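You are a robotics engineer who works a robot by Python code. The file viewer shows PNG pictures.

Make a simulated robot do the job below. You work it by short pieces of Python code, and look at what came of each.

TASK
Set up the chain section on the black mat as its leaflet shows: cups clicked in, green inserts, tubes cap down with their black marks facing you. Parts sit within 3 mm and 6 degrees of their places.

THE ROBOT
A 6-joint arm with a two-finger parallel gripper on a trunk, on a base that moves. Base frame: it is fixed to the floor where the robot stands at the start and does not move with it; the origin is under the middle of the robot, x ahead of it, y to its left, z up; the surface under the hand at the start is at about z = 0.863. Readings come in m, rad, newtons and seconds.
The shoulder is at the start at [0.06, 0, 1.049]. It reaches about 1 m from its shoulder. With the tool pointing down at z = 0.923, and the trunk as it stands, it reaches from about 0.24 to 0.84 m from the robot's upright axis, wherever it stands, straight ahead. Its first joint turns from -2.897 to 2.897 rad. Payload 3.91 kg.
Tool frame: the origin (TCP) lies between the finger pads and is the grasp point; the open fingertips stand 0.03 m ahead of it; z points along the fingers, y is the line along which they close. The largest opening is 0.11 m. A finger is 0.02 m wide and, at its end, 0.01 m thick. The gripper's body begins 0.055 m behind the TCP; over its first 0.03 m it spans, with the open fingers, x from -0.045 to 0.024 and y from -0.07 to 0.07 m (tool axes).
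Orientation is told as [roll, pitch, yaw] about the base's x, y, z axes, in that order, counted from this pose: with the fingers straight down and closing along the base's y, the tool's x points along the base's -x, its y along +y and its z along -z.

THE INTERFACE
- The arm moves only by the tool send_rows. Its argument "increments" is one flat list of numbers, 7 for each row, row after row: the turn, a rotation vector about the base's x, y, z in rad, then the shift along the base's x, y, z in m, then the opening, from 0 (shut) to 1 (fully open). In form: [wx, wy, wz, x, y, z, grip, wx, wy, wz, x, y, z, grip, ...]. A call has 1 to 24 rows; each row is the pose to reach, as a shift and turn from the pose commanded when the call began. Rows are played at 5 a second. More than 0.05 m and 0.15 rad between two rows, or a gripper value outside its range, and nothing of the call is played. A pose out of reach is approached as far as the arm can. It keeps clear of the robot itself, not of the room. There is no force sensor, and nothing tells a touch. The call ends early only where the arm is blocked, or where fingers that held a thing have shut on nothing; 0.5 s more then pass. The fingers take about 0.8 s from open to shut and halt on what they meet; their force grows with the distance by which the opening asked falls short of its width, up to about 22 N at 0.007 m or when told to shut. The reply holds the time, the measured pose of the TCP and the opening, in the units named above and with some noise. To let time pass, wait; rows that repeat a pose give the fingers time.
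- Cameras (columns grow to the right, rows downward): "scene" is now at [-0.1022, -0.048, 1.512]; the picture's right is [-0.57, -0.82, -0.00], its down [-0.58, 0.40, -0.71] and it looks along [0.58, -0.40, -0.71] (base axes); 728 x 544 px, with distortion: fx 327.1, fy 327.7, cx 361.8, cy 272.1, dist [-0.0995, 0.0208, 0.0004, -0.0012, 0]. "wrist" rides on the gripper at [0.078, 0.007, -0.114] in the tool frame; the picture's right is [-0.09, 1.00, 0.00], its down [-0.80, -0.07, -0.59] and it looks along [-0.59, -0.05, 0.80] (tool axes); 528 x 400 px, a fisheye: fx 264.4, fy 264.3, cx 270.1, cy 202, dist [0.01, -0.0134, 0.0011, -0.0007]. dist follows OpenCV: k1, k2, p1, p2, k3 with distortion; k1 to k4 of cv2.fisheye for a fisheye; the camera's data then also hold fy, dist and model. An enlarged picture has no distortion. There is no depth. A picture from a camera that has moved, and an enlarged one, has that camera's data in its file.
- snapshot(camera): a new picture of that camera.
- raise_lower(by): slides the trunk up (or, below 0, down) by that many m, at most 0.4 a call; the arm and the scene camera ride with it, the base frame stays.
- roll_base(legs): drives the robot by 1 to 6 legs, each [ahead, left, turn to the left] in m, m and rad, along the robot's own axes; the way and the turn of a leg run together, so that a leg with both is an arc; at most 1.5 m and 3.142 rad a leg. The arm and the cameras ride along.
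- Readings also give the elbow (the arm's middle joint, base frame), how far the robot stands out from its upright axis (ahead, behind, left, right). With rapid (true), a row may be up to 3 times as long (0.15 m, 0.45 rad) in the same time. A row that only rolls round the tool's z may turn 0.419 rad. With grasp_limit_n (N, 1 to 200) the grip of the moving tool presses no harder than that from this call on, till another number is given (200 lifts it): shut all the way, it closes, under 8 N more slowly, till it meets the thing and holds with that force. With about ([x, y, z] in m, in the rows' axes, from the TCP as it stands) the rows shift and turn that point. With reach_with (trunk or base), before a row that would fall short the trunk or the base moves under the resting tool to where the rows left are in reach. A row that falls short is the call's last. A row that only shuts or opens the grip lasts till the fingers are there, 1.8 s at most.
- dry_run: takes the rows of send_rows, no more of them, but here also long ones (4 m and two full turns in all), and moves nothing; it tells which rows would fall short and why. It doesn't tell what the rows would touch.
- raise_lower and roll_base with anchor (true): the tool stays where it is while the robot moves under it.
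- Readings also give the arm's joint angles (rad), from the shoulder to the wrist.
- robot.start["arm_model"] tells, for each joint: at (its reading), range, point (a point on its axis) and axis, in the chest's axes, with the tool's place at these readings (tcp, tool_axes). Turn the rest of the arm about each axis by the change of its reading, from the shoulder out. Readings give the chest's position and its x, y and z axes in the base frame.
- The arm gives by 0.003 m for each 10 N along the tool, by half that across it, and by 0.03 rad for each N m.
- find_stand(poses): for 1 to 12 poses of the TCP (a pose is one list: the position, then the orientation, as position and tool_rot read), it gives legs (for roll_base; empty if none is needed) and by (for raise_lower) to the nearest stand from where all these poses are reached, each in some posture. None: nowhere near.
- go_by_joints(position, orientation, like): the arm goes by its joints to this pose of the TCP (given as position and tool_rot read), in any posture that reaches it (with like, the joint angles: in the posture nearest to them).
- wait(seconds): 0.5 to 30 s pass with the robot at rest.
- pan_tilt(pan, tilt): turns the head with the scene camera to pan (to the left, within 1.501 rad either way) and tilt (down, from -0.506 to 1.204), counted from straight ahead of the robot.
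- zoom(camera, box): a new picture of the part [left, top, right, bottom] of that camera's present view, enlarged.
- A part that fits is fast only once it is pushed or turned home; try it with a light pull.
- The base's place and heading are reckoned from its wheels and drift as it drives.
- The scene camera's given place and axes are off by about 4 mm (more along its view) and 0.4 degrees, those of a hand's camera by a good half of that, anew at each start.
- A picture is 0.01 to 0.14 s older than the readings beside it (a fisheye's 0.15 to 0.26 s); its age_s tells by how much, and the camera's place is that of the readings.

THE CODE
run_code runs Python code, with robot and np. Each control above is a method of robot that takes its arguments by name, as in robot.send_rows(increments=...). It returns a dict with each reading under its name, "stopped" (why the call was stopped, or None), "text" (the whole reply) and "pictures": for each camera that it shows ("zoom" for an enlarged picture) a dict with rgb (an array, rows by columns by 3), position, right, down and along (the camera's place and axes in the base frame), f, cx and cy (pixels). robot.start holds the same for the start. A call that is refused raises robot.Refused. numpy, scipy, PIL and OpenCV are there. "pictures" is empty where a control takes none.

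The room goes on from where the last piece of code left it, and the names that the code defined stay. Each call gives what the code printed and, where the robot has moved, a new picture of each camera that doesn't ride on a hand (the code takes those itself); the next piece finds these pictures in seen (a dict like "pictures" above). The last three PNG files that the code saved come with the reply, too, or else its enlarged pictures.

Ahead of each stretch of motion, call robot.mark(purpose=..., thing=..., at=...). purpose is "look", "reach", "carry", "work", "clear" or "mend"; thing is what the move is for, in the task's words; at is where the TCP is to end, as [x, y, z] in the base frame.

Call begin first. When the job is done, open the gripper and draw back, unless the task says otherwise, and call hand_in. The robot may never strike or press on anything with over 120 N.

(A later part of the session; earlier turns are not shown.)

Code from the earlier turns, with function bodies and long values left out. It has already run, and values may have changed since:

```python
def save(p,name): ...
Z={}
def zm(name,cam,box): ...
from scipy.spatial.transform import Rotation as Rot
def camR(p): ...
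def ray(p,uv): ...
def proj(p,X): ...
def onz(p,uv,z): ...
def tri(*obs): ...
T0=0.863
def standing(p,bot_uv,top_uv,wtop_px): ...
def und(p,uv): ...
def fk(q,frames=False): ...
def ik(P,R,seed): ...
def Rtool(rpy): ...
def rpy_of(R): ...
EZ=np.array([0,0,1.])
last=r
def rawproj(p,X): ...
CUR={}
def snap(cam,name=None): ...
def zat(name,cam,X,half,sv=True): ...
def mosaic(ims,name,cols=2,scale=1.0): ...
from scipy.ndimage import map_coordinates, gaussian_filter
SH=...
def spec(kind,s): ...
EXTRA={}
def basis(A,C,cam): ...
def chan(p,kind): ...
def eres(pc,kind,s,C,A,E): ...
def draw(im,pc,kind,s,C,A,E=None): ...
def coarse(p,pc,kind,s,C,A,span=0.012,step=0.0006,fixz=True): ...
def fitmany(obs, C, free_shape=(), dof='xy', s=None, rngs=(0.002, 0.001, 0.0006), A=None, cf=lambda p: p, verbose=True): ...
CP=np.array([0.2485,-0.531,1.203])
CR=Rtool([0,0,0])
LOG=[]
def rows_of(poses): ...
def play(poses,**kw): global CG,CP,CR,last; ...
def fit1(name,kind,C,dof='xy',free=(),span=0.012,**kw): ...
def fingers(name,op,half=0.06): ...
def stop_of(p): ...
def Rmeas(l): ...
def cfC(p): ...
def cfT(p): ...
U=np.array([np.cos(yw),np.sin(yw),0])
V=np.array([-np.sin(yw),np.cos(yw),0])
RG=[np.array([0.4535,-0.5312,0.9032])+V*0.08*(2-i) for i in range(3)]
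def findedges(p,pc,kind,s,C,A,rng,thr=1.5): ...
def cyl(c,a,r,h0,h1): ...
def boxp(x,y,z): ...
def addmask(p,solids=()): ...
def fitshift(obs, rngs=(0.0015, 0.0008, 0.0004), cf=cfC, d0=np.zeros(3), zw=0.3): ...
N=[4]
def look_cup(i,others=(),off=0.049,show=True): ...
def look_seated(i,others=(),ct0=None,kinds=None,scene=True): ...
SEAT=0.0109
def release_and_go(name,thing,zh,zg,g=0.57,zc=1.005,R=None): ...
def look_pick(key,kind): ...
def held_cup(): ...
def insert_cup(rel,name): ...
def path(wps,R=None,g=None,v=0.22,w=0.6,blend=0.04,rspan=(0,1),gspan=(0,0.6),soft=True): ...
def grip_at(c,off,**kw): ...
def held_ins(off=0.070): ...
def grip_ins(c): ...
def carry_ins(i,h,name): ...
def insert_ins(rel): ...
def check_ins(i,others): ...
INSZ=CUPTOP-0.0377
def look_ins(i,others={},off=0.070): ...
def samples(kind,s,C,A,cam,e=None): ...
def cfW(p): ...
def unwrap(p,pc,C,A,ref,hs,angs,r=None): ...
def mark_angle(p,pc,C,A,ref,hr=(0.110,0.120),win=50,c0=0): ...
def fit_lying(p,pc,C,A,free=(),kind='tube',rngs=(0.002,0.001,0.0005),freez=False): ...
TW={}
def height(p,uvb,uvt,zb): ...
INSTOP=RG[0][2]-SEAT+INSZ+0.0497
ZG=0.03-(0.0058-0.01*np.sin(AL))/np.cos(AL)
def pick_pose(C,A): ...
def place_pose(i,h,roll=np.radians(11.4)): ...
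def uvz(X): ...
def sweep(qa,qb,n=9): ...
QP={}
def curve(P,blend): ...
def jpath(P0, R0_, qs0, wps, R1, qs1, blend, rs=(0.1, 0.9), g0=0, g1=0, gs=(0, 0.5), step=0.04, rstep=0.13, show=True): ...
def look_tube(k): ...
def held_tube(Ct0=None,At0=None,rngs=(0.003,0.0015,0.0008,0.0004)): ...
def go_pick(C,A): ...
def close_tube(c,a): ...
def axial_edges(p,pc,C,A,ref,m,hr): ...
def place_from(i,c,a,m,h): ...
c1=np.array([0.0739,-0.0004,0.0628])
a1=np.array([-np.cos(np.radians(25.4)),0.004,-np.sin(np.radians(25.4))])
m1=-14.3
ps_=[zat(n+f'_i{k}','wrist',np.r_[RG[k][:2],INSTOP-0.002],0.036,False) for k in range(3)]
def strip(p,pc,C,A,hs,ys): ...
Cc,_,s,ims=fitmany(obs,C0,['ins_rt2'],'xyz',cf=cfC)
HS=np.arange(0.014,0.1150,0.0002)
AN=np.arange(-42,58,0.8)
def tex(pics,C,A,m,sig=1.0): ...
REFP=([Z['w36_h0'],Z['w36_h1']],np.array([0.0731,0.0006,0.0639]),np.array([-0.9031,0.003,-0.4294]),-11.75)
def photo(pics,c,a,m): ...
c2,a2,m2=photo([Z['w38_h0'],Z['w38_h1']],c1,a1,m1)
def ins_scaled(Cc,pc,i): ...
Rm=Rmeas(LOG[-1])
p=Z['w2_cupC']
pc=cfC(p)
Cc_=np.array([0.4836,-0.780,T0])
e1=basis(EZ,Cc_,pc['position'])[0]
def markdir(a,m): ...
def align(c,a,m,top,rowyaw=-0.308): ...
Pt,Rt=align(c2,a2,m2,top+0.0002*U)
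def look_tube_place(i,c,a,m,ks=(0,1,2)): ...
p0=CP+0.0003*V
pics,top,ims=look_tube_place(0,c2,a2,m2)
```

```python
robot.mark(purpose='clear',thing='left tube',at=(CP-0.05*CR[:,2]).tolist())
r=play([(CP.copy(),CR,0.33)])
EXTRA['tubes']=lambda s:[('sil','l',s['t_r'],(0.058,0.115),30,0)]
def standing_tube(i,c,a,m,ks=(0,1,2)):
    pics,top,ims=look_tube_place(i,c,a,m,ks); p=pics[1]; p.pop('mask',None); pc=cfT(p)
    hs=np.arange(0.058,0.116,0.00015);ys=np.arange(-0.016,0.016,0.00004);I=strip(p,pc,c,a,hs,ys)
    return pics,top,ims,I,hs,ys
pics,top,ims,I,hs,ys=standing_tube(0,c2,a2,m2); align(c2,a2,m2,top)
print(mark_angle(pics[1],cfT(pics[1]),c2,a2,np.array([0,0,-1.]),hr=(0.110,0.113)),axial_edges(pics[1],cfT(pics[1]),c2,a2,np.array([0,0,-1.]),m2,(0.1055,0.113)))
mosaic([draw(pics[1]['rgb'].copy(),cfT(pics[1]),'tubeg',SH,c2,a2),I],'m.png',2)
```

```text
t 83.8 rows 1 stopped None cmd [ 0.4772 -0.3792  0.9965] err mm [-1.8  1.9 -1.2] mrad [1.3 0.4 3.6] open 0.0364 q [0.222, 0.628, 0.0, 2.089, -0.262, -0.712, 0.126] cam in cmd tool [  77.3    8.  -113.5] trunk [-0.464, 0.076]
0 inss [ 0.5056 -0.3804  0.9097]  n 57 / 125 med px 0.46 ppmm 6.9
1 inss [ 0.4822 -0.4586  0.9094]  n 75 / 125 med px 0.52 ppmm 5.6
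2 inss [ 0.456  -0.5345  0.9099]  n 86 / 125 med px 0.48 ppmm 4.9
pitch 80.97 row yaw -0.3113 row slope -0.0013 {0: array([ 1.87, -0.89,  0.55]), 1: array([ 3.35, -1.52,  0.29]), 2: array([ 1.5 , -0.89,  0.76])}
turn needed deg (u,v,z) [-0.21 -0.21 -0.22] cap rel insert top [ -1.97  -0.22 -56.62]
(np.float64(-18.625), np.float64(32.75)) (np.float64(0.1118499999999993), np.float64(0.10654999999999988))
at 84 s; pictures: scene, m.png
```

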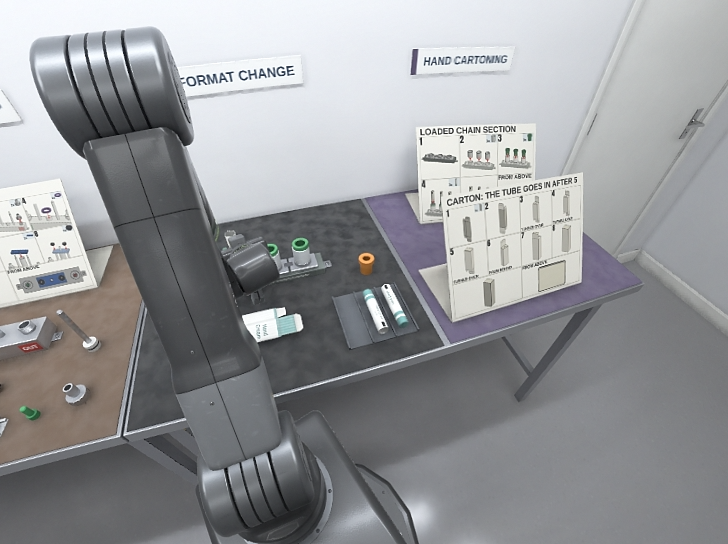

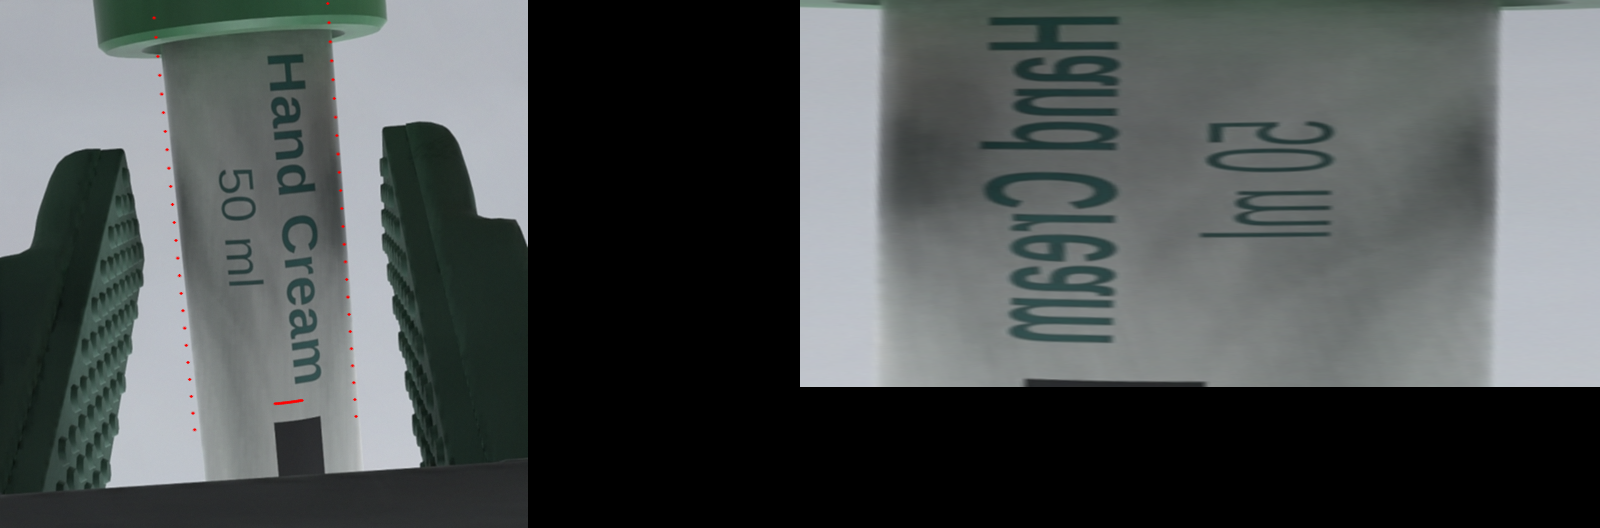

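```python
DW=np.array([0.0007,0.001,-0.001])
P,R=pick_pose(TW[2][0]+DW,TW[2][1]); 
ps,Q=jpath(CP,CR,np.array(last['joint angles']),[CP-0.08*CR[:,2],P+0.10*EZ,P+0.035*EZ],R,QP[2],[(0.045,0.06),(0.08,0.06)],rs=(0.09,0.93),g0=0.33,g1=0.33,step=0.04,rstep=0.135)
t=robot.dry_run(increments=rows_of(ps[:24]))['text'];print(len(ps),t)
```

```text
f 0.02 tip [ 0.587 -0.211  0.988] cap [ 0.585 -0.211  0.909] cam [ 0.429 -0.247  0.979] q [ 0.23  0.61  2.11 -0.28 -0.71  0.13]
  f 0.09 tip [ 0.562 -0.219  1.001] cap [ 0.559 -0.219  0.921] cam [ 0.403 -0.254  0.992] q [ 0.25  0.54  2.18 -0.3  -0.71  0.15]
  f 0.16 tip [ 0.538 -0.233  1.009] cap [ 0.532 -0.226  0.93 ] cam [ 0.376 -0.252  1.007] q [ 0.26  0.47  2.22 -0.26 -0.65  0.24]
  f 0.21 tip [ 0.523 -0.248  1.011] cap [ 0.513 -0.234  0.934] cam [ 0.36  -0.252  1.016] q [ 0.27  0.42  2.24 -0.22 -0.59  0.32]
  f 0.25 tip [ 0.511 -0.263  1.011] cap [ 0.5   -0.242  0.936] cam [ 0.349 -0.252  1.024] q [ 0.28  0.38  2.25 -0.18 -0.53  0.41]
  f 0.29 tip [ 0.502 -0.278  1.01 ] cap [ 0.491 -0.25   0.937] cam [ 0.343 -0.252  1.03 ] q [ 0.3   0.36  2.26 -0.14 -0.47  0.49]
  f 0.32 tip [ 0.495 -0.291  1.008] cap [ 0.484 -0.257  0.938] cam [ 0.339 -0.252  1.037] q [ 0.32  0.34  2.25 -0.1  -0.42  0.57]
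  f 0.36 tip [ 0.488 -0.304  1.006] cap [ 0.478 -0.263  0.939] cam [ 0.338 -0.252  1.043] q [ 0.34  0.32  2.25 -0.06 -0.36  0.65]
  f 0.39 tip [ 0.481 -0.317  1.004] cap [ 0.474 -0.269  0.941] cam [ 0.338 -0.253  1.05 ] q [ 0.36  0.31  2.24 -0.02 -0.31  0.73]
  f 0.42 tip [ 0.474 -0.329  1.002] cap [ 0.471 -0.275  0.944] cam [ 0.34  -0.255  1.058] q [ 0.38  0.29  2.23  0.01 -0.25  0.81]
  f 0.45 tip [ 0.468 -0.34   1.001] cap [ 0.469 -0.282  0.946] cam [ 0.343 -0.258  1.065] q [ 0.41  0.28  2.21  0.05 -0.2   0.88]
  f 0.47 tip [ 0.462 -0.351  0.999] cap [ 0.468 -0.289  0.95 ] cam [ 0.347 -0.262  1.073] q [ 0.43  0.27  2.2   0.08 -0.15  0.96]
  f 0.50 tip [ 0.456 -0.361  0.997] cap [ 0.468 -0.297  0.953] cam [ 0.351 -0.268  1.08 ] q [ 0.46  0.26  2.18  0.12 -0.09  1.03]
  f 0.53 tip [ 0.45  -0.372  0.996] cap [ 0.468 -0.305  0.957] cam [ 0.357 -0.275  1.088] q [ 0.49  0.26  2.17  0.15 -0.04  1.1 ]
  f 0.56 tip [ 0.444 -0.382  0.994] cap [ 0.469 -0.315  0.96 ] cam [ 0.362 -0.284  1.095] q [0.53 0.25 2.15 0.19 0.01 1.17]
  f 0.58 tip [ 0.438 -0.392  0.992] cap [ 0.47  -0.325  0.964] cam [ 0.367 -0.295  1.102] q [0.56 0.25 2.13 0.22 0.06 1.25]
  f 0.61 tip [ 0.432 -0.401  0.991] cap [ 0.471 -0.336  0.967] cam [ 0.373 -0.307  1.109] q [0.6  0.25 2.12 0.25 0.11 1.32]
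  f 0.63 tip [ 0.426 -0.411  0.989] cap [ 0.471 -0.349  0.971] cam [ 0.377 -0.321  1.116] q [0.63 0.25 2.1  0.29 0.15 1.38]
  f 0.66 tip [ 0.42  -0.421  0.988] cap [ 0.472 -0.363  0.974] cam [ 0.381 -0.336  1.121] q [0.67 0.25 2.08 0.32 0.2  1.45]
  f 0.69 tip [ 0.414 -0.431  0.986] cap [ 0.472 -0.377  0.976] cam [ 0.385 -0.353  1.126] q [0.72 0.26 2.06 0.35 0.25 1.52]
  f 0.72 tip [ 0.408 -0.441  0.985] cap [ 0.471 -0.393  0.979] cam [ 0.387 -0.372  1.131] q [0.76 0.27 2.03 0.38 0.3  1.58]
  f 0.74 tip [ 0.402 -0.451  0.983] cap [ 0.47 -0.41  0.98] cam [ 0.388 -0.392  1.134] q [0.81 0.27 2.01 0.41 0.34 1.65]
  f 0.77 tip [ 0.396 -0.462  0.98 ] cap [ 0.467 -0.428  0.98 ] cam [ 0.388 -0.413  1.135] q [0.85 0.29 1.99 0.44 0.39 1.71]
  f 0.81 tip [ 0.389 -0.472  0.976] cap [ 0.464 -0.447  0.978] cam [ 0.387 -0.436  1.134] q [0.9  0.31 1.97 0.47 0.43 1.78]
  f 0.84 tip [ 0.383 -0.483  0.969] cap [ 0.46  -0.466  0.972] cam [ 0.385 -0.459  1.13 ] q [0.95 0.33 1.94 0.5  0.47 1.84]
  f 0.88 tip [ 0.376 -0.493  0.959] cap [ 0.455 -0.484  0.962] cam [ 0.382 -0.483  1.121] q [1.   0.37 1.92 0.53 0.51 1.9 ]
  f 0.92 tip [ 0.371 -0.501  0.945] cap [ 0.45  -0.499  0.947] cam [ 0.38  -0.505  1.107] q [1.04 0.42 1.89 0.56 0.55 1.95]
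  f 0.97 tip [ 0.368 -0.505  0.923] cap [ 0.447 -0.505  0.924] cam [ 0.378 -0.514  1.085] q [1.06 0.48 1.89 0.61 0.53 1.9 ]
  f 1.00 tip [ 0.368 -0.505  0.912] cap [ 0.447 -0.506  0.914] cam [ 0.378 -0.514  1.074] q [1.07 0.5  1.89 0.64 0.51 1.86]
  f 1.00 tip [ 0.368 -0.505  0.911] cap [ 0.447 -0.506  0.912] cam [ 0.378 -0.514  1.073] q [1.07 0.51 1.89 0.64 0.5  1.85]
30 every row is in reach
at 84 s; pictures: scene
```

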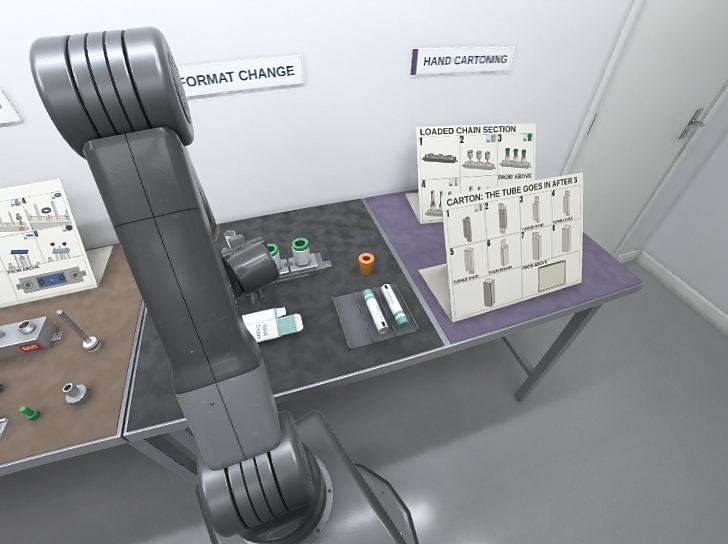

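```python
ps,Q=jpath(CP,CR,np.array(last['joint angles']),[CP-0.08*CR[:,2],P+0.10*EZ,P+0.035*EZ],R,QP[2],[(0.045,0.06),(0.08,0.06)],rs=(0.10,0.93),g0=0.33,g1=0.33,step=0.04,rstep=0.178,show=False)
t=robot.dry_run(increments=rows_of(ps))['text'];print(len(ps),t,[round(float(q[5]),3) for q in Q])
assert 'every row' in t
robot.mark(purpose='reach',thing='tube (middle one in the tray)',at=P.tolist())
r=play(ps,rapid=True)
C,A,p=look_tube(2)
snap('scene'); zat('s_t1b','scene',np.r_[RG[0][:2]+[0,0.006],0.99],0.055);
```

```text
24 would fall short: row 21, 22, 23, 24 (row 21: joint 6 at its end (1 is at the shoulder); short by 0.009 m and 1.972 rad; another posture of the arm reaches the last pose; with reach_with the robot looks for a place from which the rows are in reach) [-0.711, -0.716, -0.641, -0.562, -0.486, -0.411, -0.337, -0.265, -0.194, -0.125, -0.057, 0.01, 0.075, 0.139, 0.202, 0.264, 0.325, 0.385, 0.443, 0.499, 0.549, 0.529, 0.508, 0.505]
Traceback (most recent call last):
  File "code60", line 4, in <module>
    assert 'every row' in t
           ^^^^^^^^^^^^^^^^
AssertionError
at 84 s; pictures: scene
```

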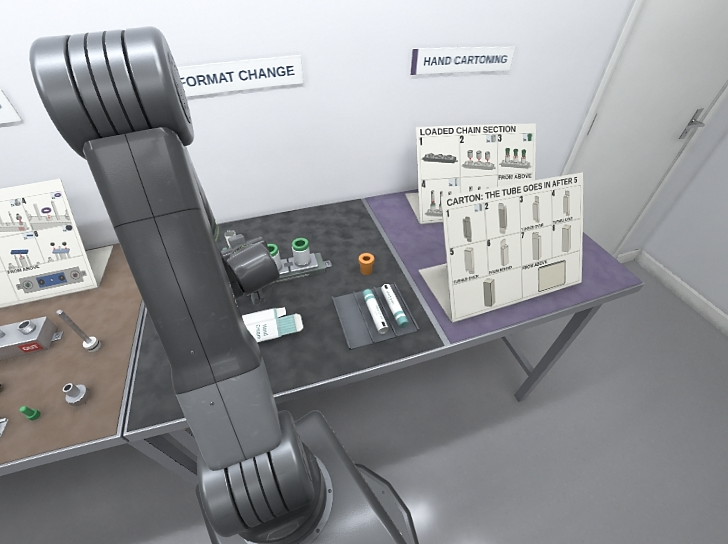

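```python
print(np.array(rows_of(ps)).reshape(-1,7)[17:,:3])
def rows_of(poses):
    inc=[];prev=np.zeros(3)
    for p,R,g in poses:
        rv=Rot.from_matrix(R@CR.T).as_rotvec();a=np.linalg.norm(rv)
        if a>1e-6:
            alt=rv*(a-2*np.pi)/a
            if np.linalg.norm(alt-prev)<np.linalg.norm(rv-prev): rv=alt
        prev=rv; inc+=[float(x) for x in rv]+[float(x) for x in p-CP]+[float(np.clip(g,0,1))]
    return inc
rr=np.array(rows_of(ps)).reshape(-1,7);print(np.linalg.norm(np.diff(rr[:,:3],axis=0),axis=1).max())
print(robot.dry_run(increments=rows_of(ps))['text'])
```

```text
[[ 1.9472 -0.2571 -1.9651]
 [ 2.0717 -0.3149 -2.0796]
 [ 2.1925 -0.3671 -2.1995]
 [-2.0869  0.3616  2.1108]
 [-2.055   0.3546  2.0871]
 [-2.055   0.3546  2.0871]
 [-2.055   0.3546  2.0871]]
0.17883011694330536
every row is in reach
at 84 s; pictures: scene
```

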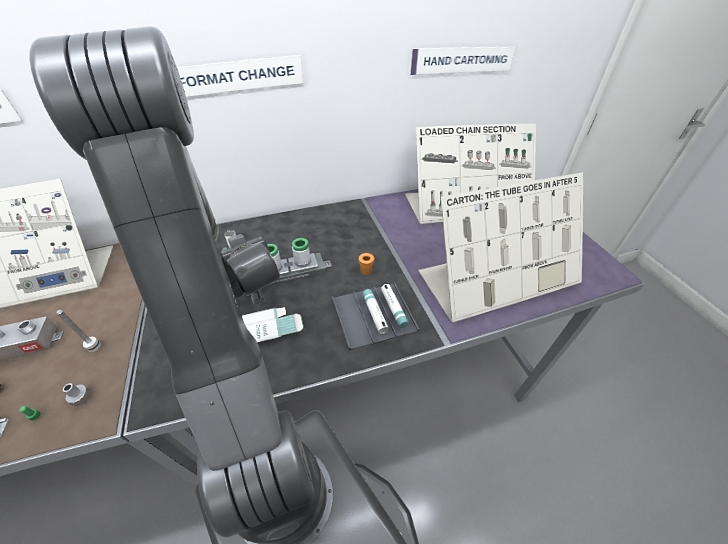

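```python
robot.mark(purpose='reach',thing='tube (middle one in the tray)',at=P.tolist())
r=play(ps,rapid=True)
C,A,p=look_tube(2)
snap('scene'); zat('s_t1b','scene',np.r_[RG[0][:2]+[0,0.006],0.99],0.055);
```

```text
t 89.7 rows 24 stopped None cmd [ 0.1848 -0.5895  0.9381] err mm [ 0.5  2.  -0.2] mrad [ 0.7 -0.9  0. ] open 0.0364 q [1.065, 0.503, 0.0, 1.897, 0.646, 0.501, 1.854] cam in cmd tool [  78.3    3.9 -114.4] trunk [-0.464, 0.076]
C [ 0.272  -0.6173  0.8781] uv 0.4469 -0.5053 yaw-yw 0.0012 n 157 / 184 med 0.02 {}
mark (np.float64(-11.5), np.float64(32.0))
at 90 s; pictures: scene, m.png, s_t1b.png
```

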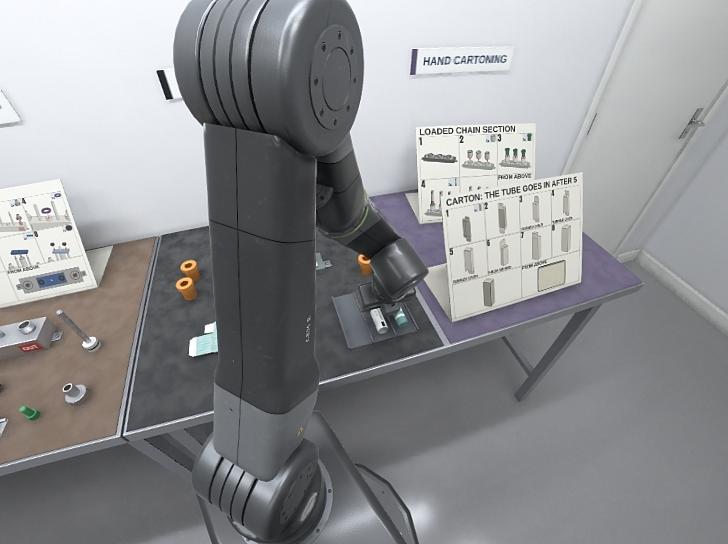

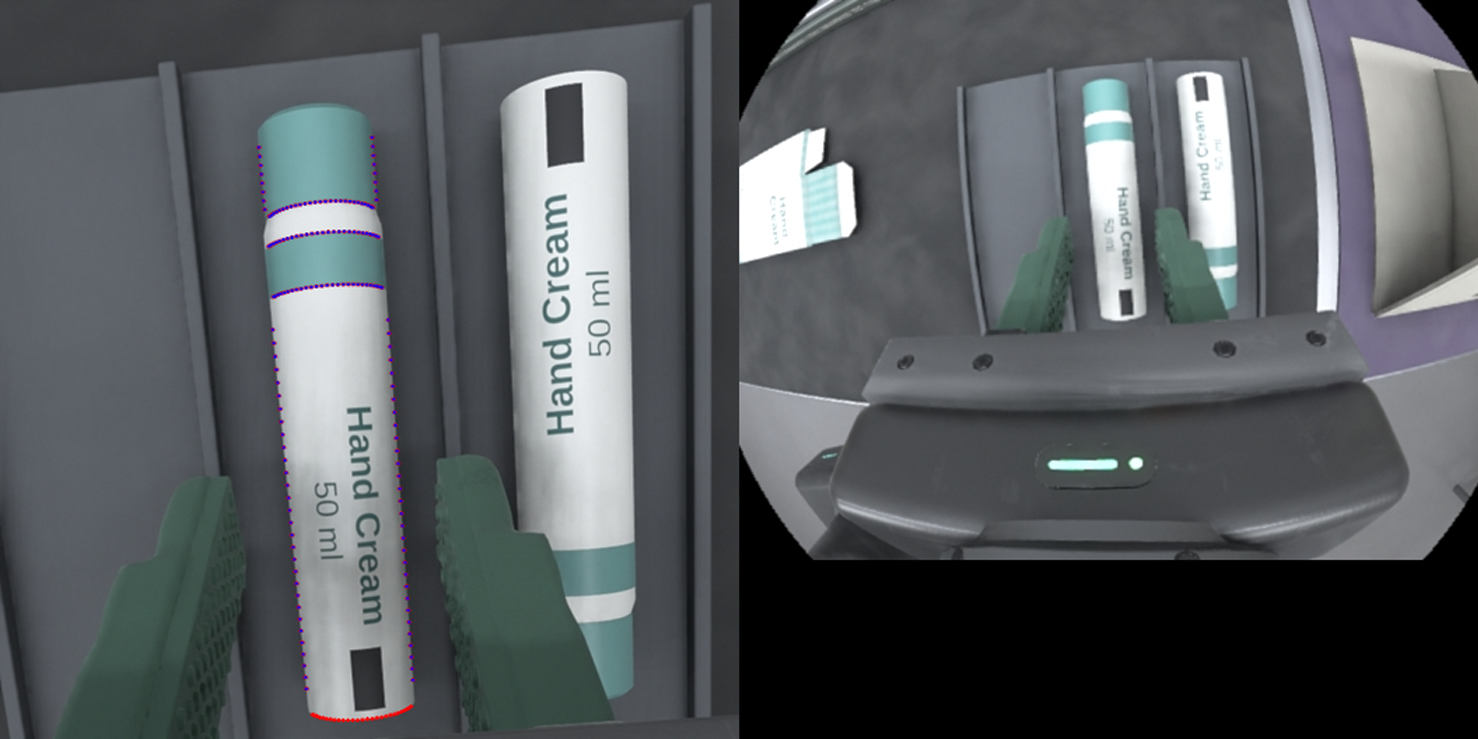

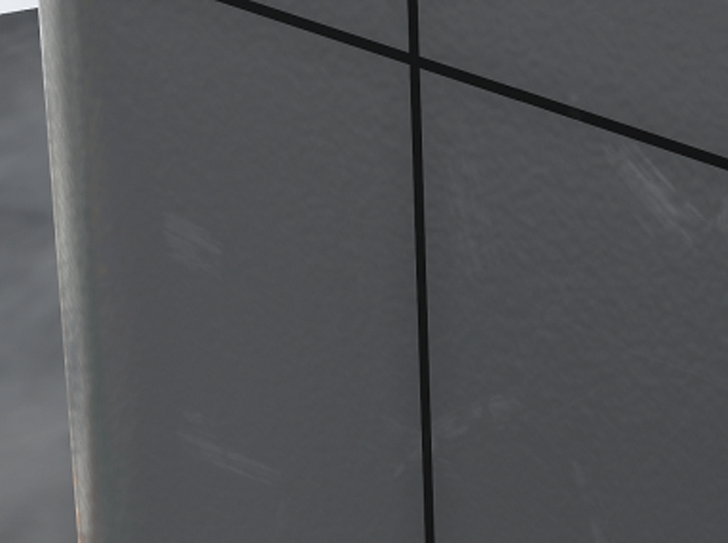

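```python
def tube_pics(c,a):
    N[0]+=1;n=f'w{N[0]}';Rm=Rmeas(LOG[-1])
    return [zat(n+f'_h{j}','wrist',CP+Rm@(c+hh*a),half,False) for j,(hh,half) in enumerate(((0.03,0.04),(0.092,0.038)))]
def take_tube(C,A):
    r=go_pick(np.r_[C[:2],C[2]-0.0004],A)
    c,a,m,ims=held_tube(); n=f'w{N[0]}'; c,a,m=photo([Z[n+'_h0'],Z[n+'_h1']],c,a,m)
    X=c+a*(-c[0]/a[0]); assert abs(X[1])<0.003 and abs(X[2]-ZG)<0.004 and not r['stopped']
    if abs(X[1])<0.001 and -0.002<X[2]-ZG<0.0012: r=play([(CP.copy(),CR,0.0)],grasp_limit_n=12)
    else: r=close_tube(c,a)
    pics=tube_pics(c,a); c,a,m=photo(pics,np.array([c[0],-0.0003,c[2]]),a,m)
    mosaic([draw(p['rgb'].copy(),cfT(p),'tubeg',SH,c,a) for p in pics],'m.png')
    return c,a,m
c1,a1,m1=take_tube(C,A)
P2,R2=place_from(1,c1,a1,m1,0.012); P2=P2+[-0.0003,-0.001,0]
ps,Q=jpath(CP,CR,np.array(last['joint angles']),[CP+0.13*EZ,P2+0.045*EZ,P2],R2,[0.44,0.45,0,2.0,-0.6,-0.55,0.4],[(0.10,0.10),(0.08,0.035)],rs=(0.075,0.92),step=0.036,rstep=0.178)
print(len(ps),robot.dry_run(increments=rows_of(ps[:24]))['text'])
```

```text
t 90.9 rows 5 stopped None cmd [ 0.1844 -0.5894  0.9034] err mm [-0.1  1.   0.5] mrad [ 0.  -2.8 -3.4] open 0.0363 q [1.08, 0.592, 0.0, 1.897, 0.768, 0.438, 1.703] cam in cmd tool [  78.     5.  -115.9] trunk [-0.464, 0.076]
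t tubeg [0.0717 0.0007 0.0627] [-0.9049  0.0022 -0.4256] n 120 / 176 med px 0.06 ppmm 5.7
t tubeg [0.0717 0.0007 0.0627] [-0.9049  0.0022 -0.4256] n 67 / 176 med px 0.06 ppmm 7.4
tube in tool: cap [71.67  0.74 62.69] tilt 25.19 side 0.13 crosses finger middle at y,z [ 0.92 28.98] mark -11.625 width 32.25
print fit: cap [71.61  0.65 62.79] tilt 25.26 side 0.18 cross [ 0.9 29. ] mark -11.49 rms 0.16
t 92.1 rows 1 stopped None cmd [ 0.1844 -0.5894  0.9034] err mm [-0.2  2.2 -0.3] mrad [-2.8 -3.   3.3] open 0.0238 q [1.082, 0.593, 0.0, 1.897, 0.766, 0.44, 1.695] cam in cmd tool [  77.6    4.2 -115.3] trunk [-0.464, 0.076]
print fit: cap [72.42 -0.79 61.88] tilt 25.27 side 0.41 cross [-0.21 27.7 ] mark -14.27 rms 0.21
  f 0.02 tip [ 0.368 -0.505  0.885] cap [ 0.447 -0.505  0.887] cam [ 0.378 -0.514  1.047] q [1.08 0.57 1.89 0.73 0.46 1.74]
  f 0.08 tip [ 0.368 -0.505  0.911] cap [ 0.447 -0.505  0.913] cam [ 0.378 -0.512  1.074] q [1.07 0.51 1.89 0.65 0.5  1.84]
  f 0.14 tip [ 0.37  -0.506  0.937] cap [ 0.449 -0.496  0.94 ] cam [ 0.377 -0.49   1.099] q [1.03 0.43 1.93 0.58 0.45 1.78]
  f 0.19 tip [ 0.375 -0.504  0.958] cap [ 0.451 -0.484  0.959] cam [ 0.376 -0.467  1.117] q [0.99 0.37 1.95 0.51 0.4  1.72]
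  f 0.23 tip [ 0.381 -0.5    0.975] cap [ 0.454 -0.47   0.974] cam [ 0.376 -0.444  1.128] q [0.94 0.32 1.98 0.45 0.35 1.66]
  f 0.27 tip [ 0.388 -0.494  0.99 ] cap [ 0.458 -0.456  0.985] cam [ 0.375 -0.422  1.136] q [0.89 0.28 2.   0.38 0.3  1.6 ]
  f 0.31 tip [ 0.397 -0.487  1.003] cap [ 0.461 -0.441  0.992] cam [ 0.374 -0.401  1.139] q [0.85 0.25 2.03 0.31 0.25 1.54]
  f 0.35 tip [ 0.407 -0.479  1.013] cap [ 0.464 -0.427  0.997] cam [ 0.372 -0.382  1.139] q [0.8  0.23 2.05 0.23 0.2  1.48]
  f 0.38 tip [ 0.417 -0.47   1.022] cap [ 0.467 -0.413  0.999] cam [ 0.37  -0.365  1.136] q [0.76 0.21 2.07 0.16 0.14 1.41]
  f 0.42 tip [ 0.428 -0.46   1.029] cap [ 0.47  -0.4    0.999] cam [ 0.367 -0.35   1.131] q [0.72 0.21 2.09 0.08 0.09 1.35]
  f 0.45 tip [ 0.44  -0.45   1.035] cap [ 0.473 -0.388  0.998] cam [ 0.363 -0.338  1.125] q [0.68 0.21 2.11 0.01 0.03 1.28]
  f 0.49 tip [ 0.451 -0.439  1.039] cap [ 0.476 -0.378  0.995] cam [ 0.36  -0.329  1.117] q [ 0.65  0.21  2.13 -0.07 -0.03  1.21]
  f 0.52 tip [ 0.463 -0.428  1.044] cap [ 0.48  -0.369  0.993] cam [ 0.358 -0.322  1.11 ] q [ 0.62  0.22  2.14 -0.15 -0.09  1.14]
  f 0.56 tip [ 0.476 -0.416  1.049] cap [ 0.485 -0.361  0.992] cam [ 0.356 -0.319  1.102] q [ 0.6   0.23  2.15 -0.24 -0.15  1.07]
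  f 0.60 tip [ 0.489 -0.403  1.054] cap [ 0.492 -0.355  0.991] cam [ 0.356 -0.317  1.096] q [ 0.59  0.24  2.16 -0.32 -0.21  0.99]
  f 0.64 tip [ 0.502 -0.389  1.059] cap [ 0.5   -0.348  0.991] cam [ 0.359 -0.318  1.09 ] q [ 0.58  0.26  2.17 -0.41 -0.27  0.92]
  f 0.69 tip [ 0.516 -0.375  1.064] cap [ 0.511 -0.342  0.993] cam [ 0.364 -0.321  1.085] q [ 0.57  0.28  2.16 -0.5  -0.34  0.84]
  f 0.74 tip [ 0.531 -0.359  1.07 ] cap [ 0.525 -0.335  0.995] cam [ 0.372 -0.324  1.081] q [ 0.56  0.3   2.16 -0.59 -0.4   0.76]
  f 0.79 tip [ 0.547 -0.341  1.077] cap [ 0.541 -0.326  0.999] cam [ 0.385 -0.328  1.079] q [ 0.56  0.32  2.14 -0.68 -0.47  0.68]
  f 0.85 tip [ 0.566 -0.321  1.082] cap [ 0.562 -0.314  1.003] cam [ 0.404 -0.33   1.076] q [ 0.55  0.35  2.11 -0.76 -0.53  0.61]
  f 0.92 tip [ 0.588 -0.297  1.079] cap [ 0.586 -0.297  1.   ] cam [ 0.428 -0.328  1.07 ] q [ 0.53  0.41  2.07 -0.83 -0.59  0.54]
  f 0.98 tip [ 0.596 -0.289  1.061] cap [ 0.594 -0.289  0.981] cam [ 0.437 -0.32   1.051] q [ 0.49  0.46  2.06 -0.73 -0.6   0.45]
  f 1.00 tip [ 0.596 -0.289  1.051] cap [ 0.594 -0.289  0.972] cam [ 0.437 -0.32   1.042] q [ 0.48  0.48  2.07 -0.7  -0.62  0.42]
  f 1.00 tip [ 0.596 -0.289  1.05 ] cap [ 0.594 -0.289  0.971] cam [ 0.437 -0.32   1.041] q [ 0.48  0.48  2.07 -0.7  -0.62  0.42]
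24 every row is in reach
at 92 s; pictures: scene, m.png
```

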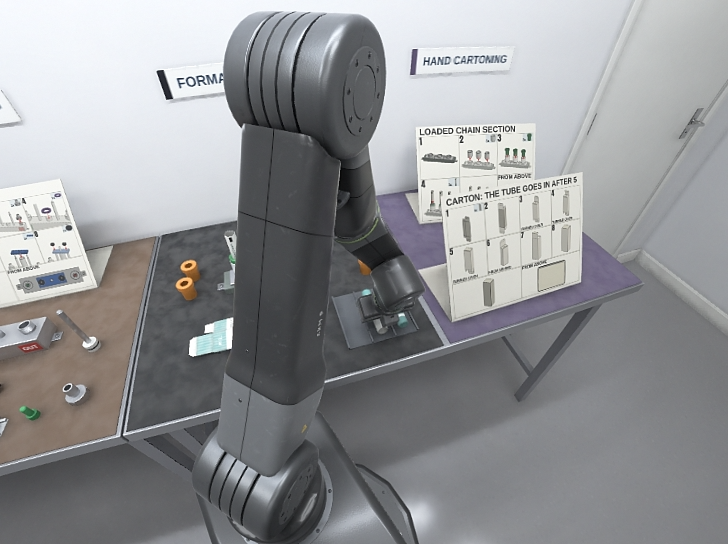

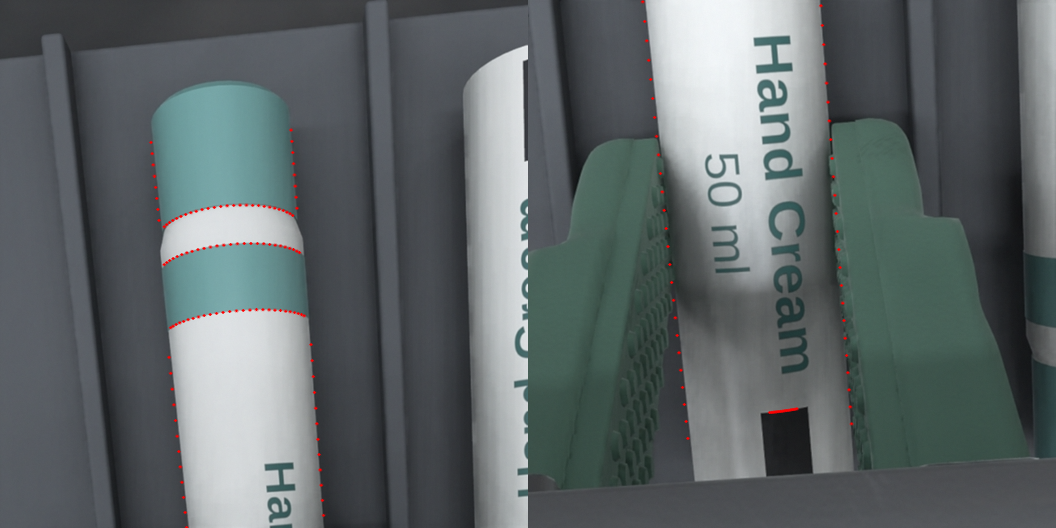

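```python
snap('scene'); zat('s_t1b','scene',np.r_[RG[0][:2]+[0,0.006],0.99],0.055)
robot.mark(purpose='carry',thing='tube cap down into the middle insert, black mark to the front',at=(P2-0.066*EZ).tolist())
r=play(ps,rapid=True)
pics,top,ims=look_tube_place(1,c1,a1,m1); c2,a2,m2=photo(pics,c1,a1,m1); align(c2,a2,m2,top)
mosaic([draw(p['rgb'].copy(),cfT(p),'tubeg',SH,c2,a2) for p in pics]+[CUR['wrist']['rgb']]+ims,'m.png',3)
```

```text
t 98.1 rows 24 stopped None cmd [ 0.453  -0.4548  1.0629] err mm [-0.7  2.9  0.7] mrad [-0.5  3.8  3. ] open 0.0233 q [0.482, 0.475, 0.0, 2.072, -0.698, -0.614, 0.417] cam in cmd tool [  77.6    8.6 -115.5] trunk [-0.464, 0.076]
0 inss [ 0.5044 -0.3797  0.9088]  n 80 / 125 med px 0.26 ppmm 5.9
1 inss [ 0.4806 -0.4566  0.9091]  n 108 / 125 med px 0.20 ppmm 7.8
2 inss [ 0.4557 -0.5336  0.9091]  n 125 / 125 med px 0.15 ppmm 5.3
pitch 80.72 row yaw -0.3060 row slope -0.0015 {0: array([ 0.96, -1.17,  0.26]), 1: array([ 1.7 , -1.02,  0.52]), 2: array([ 1.43, -1.17,  0.5 ])}
print fit: cap [72.29 -0.77 62.12] tilt 25.28 side 0.36 cross [-0.27 27.97] mark -14.27 rms 0.28
turn needed deg (u,v,z) [ 0.07 -0.12 -0.03] cap rel insert top [-1.   -0.42 11.43]
at 98 s; pictures: scene, s_t1b.png, m.png
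```

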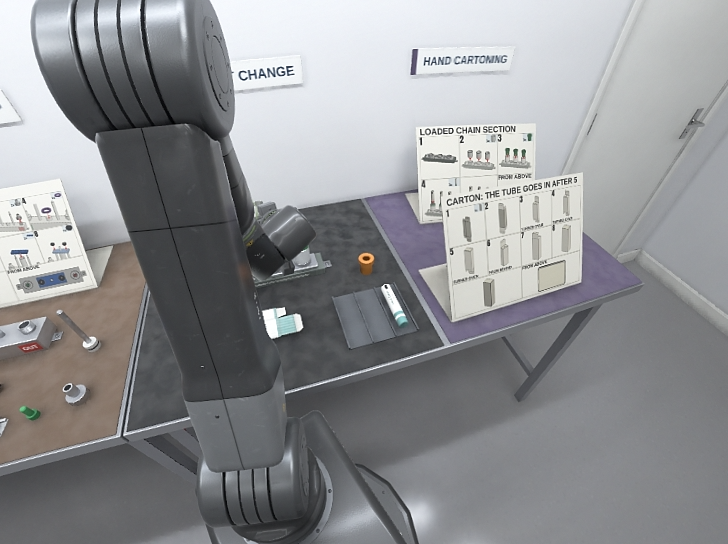

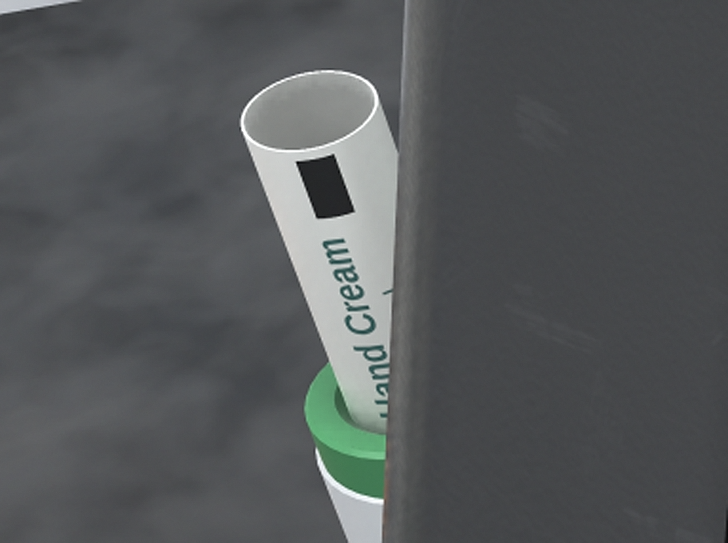

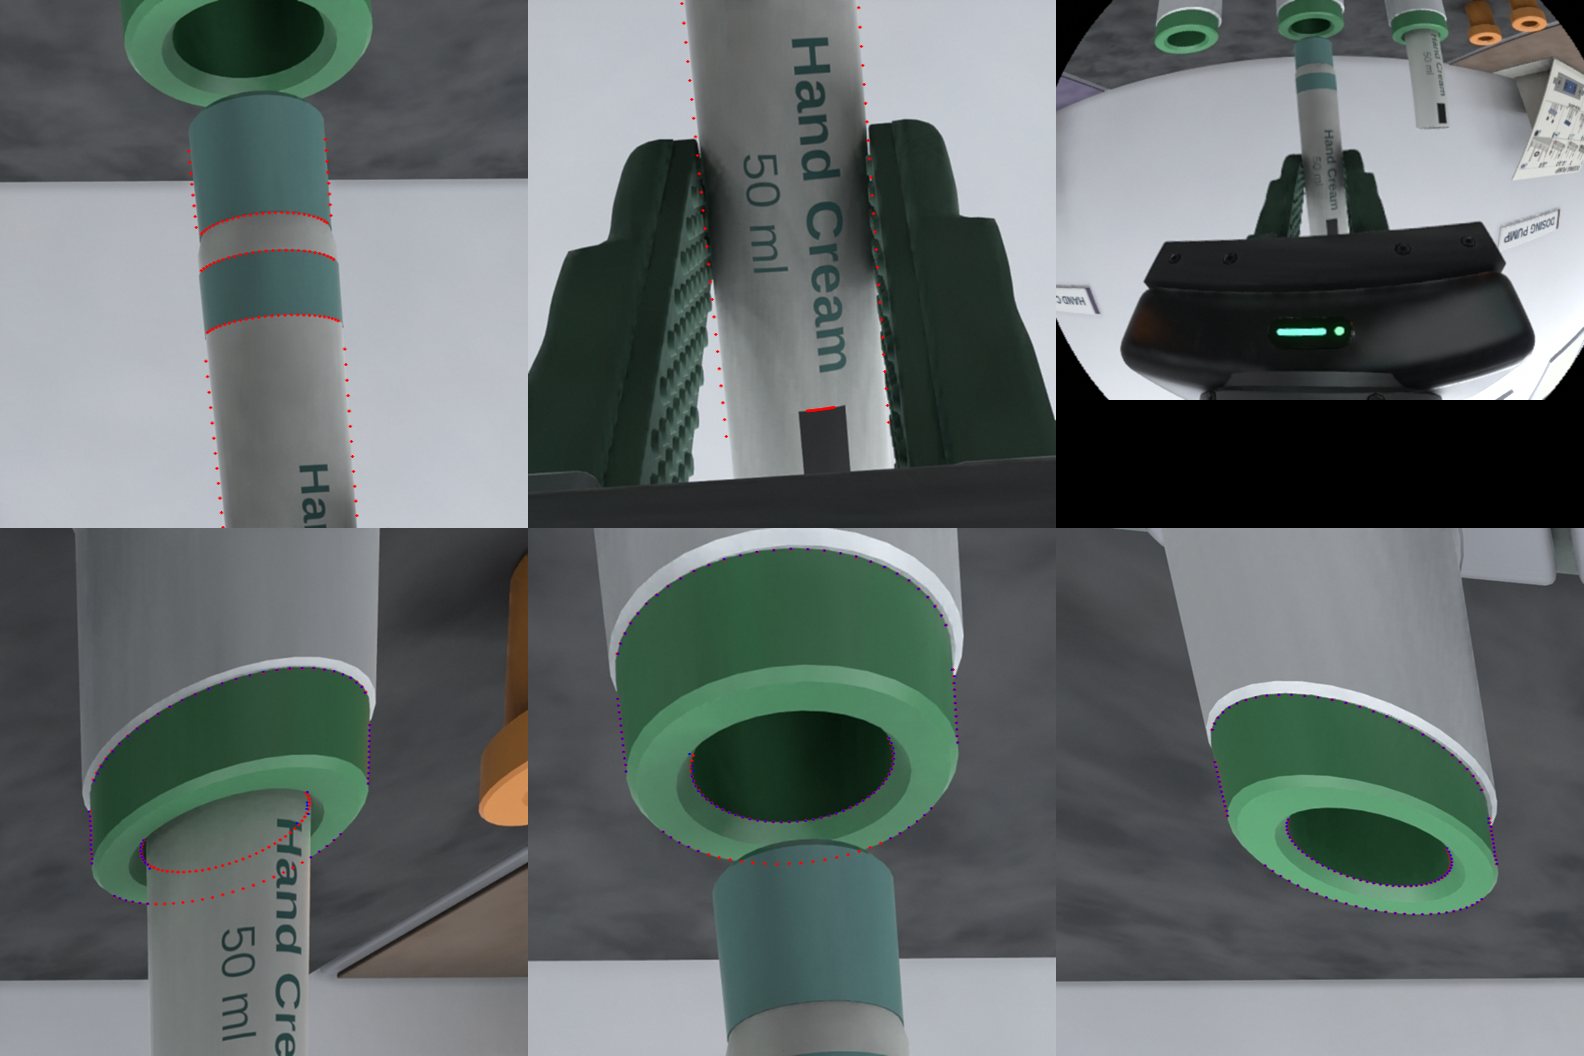

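```python
EXTRA['tst']=lambda s:[('sil','l',s['t_r'],(0.066,0.123),40,0),('end','b',s['t_r'],s['t_L'],(-65,65),0)]
EXTRA['tss']=lambda s:[('sil','l',s['t_r'],(0.105,0.123),15,-1),('top','c',s['t_r'],s['t_L'],(95,265),-1)]
def standing(name,i,cam):
    p=Z[name]; cf=cfC if cam=='wrist' else (lambda p:p); kd='tst' if cam=='wrist' else 'tss'
    C=np.r_[RG[i][:2]+([0.001,-0.001] if cam=='wrist' else [0.002,0.005]),INSTOP-0.0542]
    a=fit1(name,kd,C,dof='xy',free=['t_r'],cf=cf,span=0.004,rngs=(0.001,0.0006,0.0004))
    if cam=='wrist': a=fit1(name,kd,a[0],dof='all',cf=cf,span=0,s=a[2],rngs=(0.001,0.0006,0.0004))
    ry=-0.307 if cam=='wrist' else -0.303
    print('mark off the front, deg (centre, width):',mark_angle(p,cf(p),a[0],a[1],-np.array([np.cos(ry),np.sin(ry),0]),hr=(0.112,0.120),win=35)); return a[3]
zat('w_t1c','wrist',np.r_[RG[0][:2],0.995],0.045,False)
mosaic([standing('w_t1c',0,'wrist'),standing('s_t1b',0,'scene')],'m.png')
```

```text
w_t1c tst [ 0.5082 -0.3779  0.9048]  n 99 / 107 med px 0.27 ppmm 4.3
{'t_r': np.float64(12.53)}
w_t1c tst [ 0.4959 -0.3816  0.9042] [0.1173 0.0358 0.9924] n 105 / 107 med px 0.24 ppmm 4.3
mark off the front, deg (centre, width): (np.float64(-2.5), np.float64(34.5))
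s_t1b tss [ 0.504  -0.3728  0.9048]  n 62 / 65 med px 0.01 ppmm 5.2
{'t_r': np.float64(12.61)}
mark off the front, deg (centre, width): (np.float64(0.375), np.float64(32.75))
at 98 s; pictures: m.png
```

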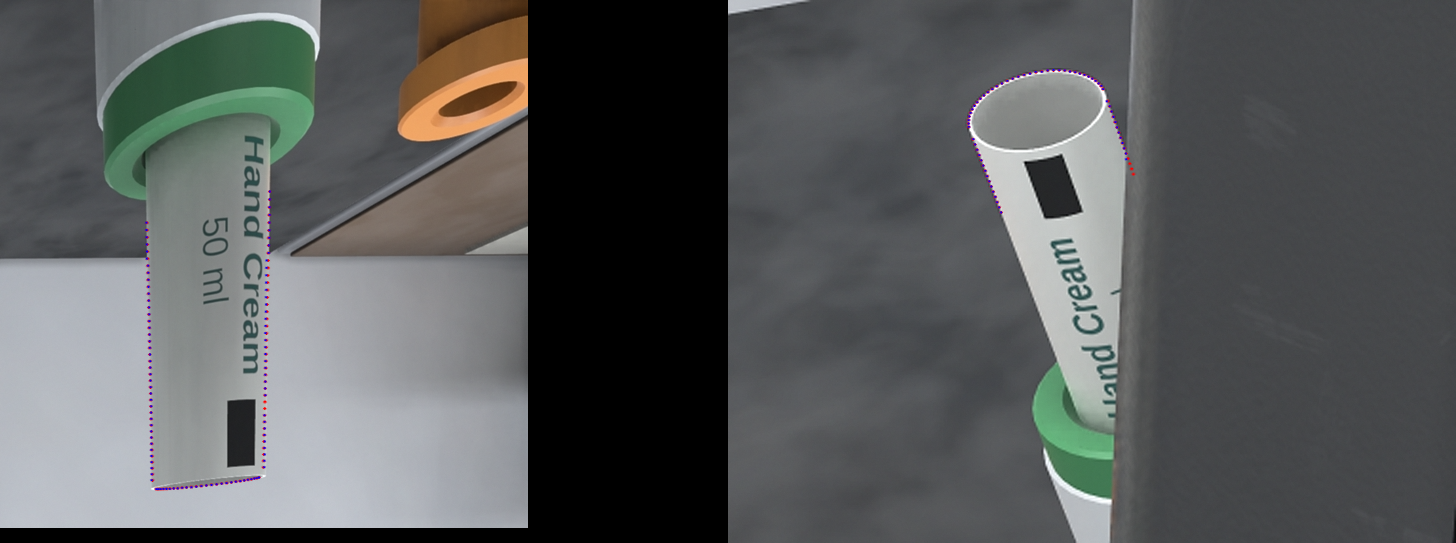

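```python
def lower_tube(i,c,a,m,top):
    Pt,Rt=align(c,a,m,top-0.0005*U)
    r=play([(Pt+dz*EZ,Rt,0.0) for dz in (0.007,0.002,-0.003,-0.009,-0.015)])
    pics=tube_pics(c,a); e=axial_edges(pics[1],cfT(pics[1]),c,a,np.array([0,0,-1.]),m,(0.1055,0.113))[0]; b=axial_edges(pics[0],cfT(pics[0]),c,a,np.array([0,0,-1.]),m,(0.030,0.040))[1]
    print('mark edge, band edge',e,b)
    if abs(e-0.109)>0.0008 or abs(b-0.0342)>0.0008 or r['stopped'] or r['position'][2]-CP[2]>0.004:
        mosaic([p['rgb'] for p in pics],'m.png'); print('NOT IN'); return False
    r=play([(Pt-dz*EZ,Rt,0.0) for dz in (0.020,0.028,0.037,0.045,0.051,0.054,0.055)])
    pics,top,ims=look_tube_place(i,c,a,m); align(c,a,m,top)
    print(mark_angle(pics[1],cfT(pics[1]),c,a,np.array([0,0,-1.]),hr=(0.110,0.113)),axial_edges(pics[1],cfT(pics[1]),c,a,np.array([0,0,-1.]),m,(0.1065,0.113)))
    mosaic([draw(p['rgb'].copy(),cfT(p),'tubeg',SH,c,a) for p in pics]+[CUR['wrist']['rgb']],'m.png',3); return True
ok=lower_tube(1,c2,a2,m2,top)
```

```text
turn needed deg (u,v,z) [ 0.07 -0.12 -0.03] cap rel insert top [-0.5  -0.42 11.43]
t 99.4 rows 5 stopped None cmd [ 0.4534 -0.4546  1.0364] err mm [1.1 0.7 0.8] mrad [-1.1  6.1  4.5] open 0.0233 q [0.471, 0.543, 0.0, 2.077, -0.621, -0.67, 0.333] cam in cmd tool [  75.5    6.4 -112.8] trunk [-0.464, 0.076]
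mark edge, band edge 0.1090999999999996 0.03415000000000012
t 101.2 rows 7 stopped None cmd [ 0.4534 -0.4546  0.9964] err mm [-1.7  2.  -0. ] mrad [-2.7  2.3  1.7] open 0.0233 q [0.463, 0.648, 0.0, 2.089, -0.534, -0.768, 0.229] cam in cmd tool [  77.     8.1 -114.1] trunk [-0.464, 0.076]
0 inss [ 0.5054 -0.3797  0.9096]  n 65 / 125 med px 0.46 ppmm 6.3
1 inss [ 0.4913 -0.4564  0.9064]  n 67 / 125 med px 0.84 ppmm 6.6
2 inss [ 0.4567 -0.5347  0.9098]  n 111 / 125 med px 0.24 ppmm 5.7
pitch 81.25 row yaw -0.3043 row slope -0.0013 {0: array([ 0.92, -1.57,  0.49]), 1: array([10.64,  2.2 , -2.65]), 2: array([ 1.67, -1.57,  0.69])}
turn needed deg (u,v,z) [ 0.06  0.06 -0.  ] cap rel insert top [ -9.34  -3.31 -51.81]
(np.float64(-14.375), np.float64(31.75)) (np.float64(0.10904999999999972), np.float64(0.10844999999999978))
at 101 s; pictures: scene, m.png
```

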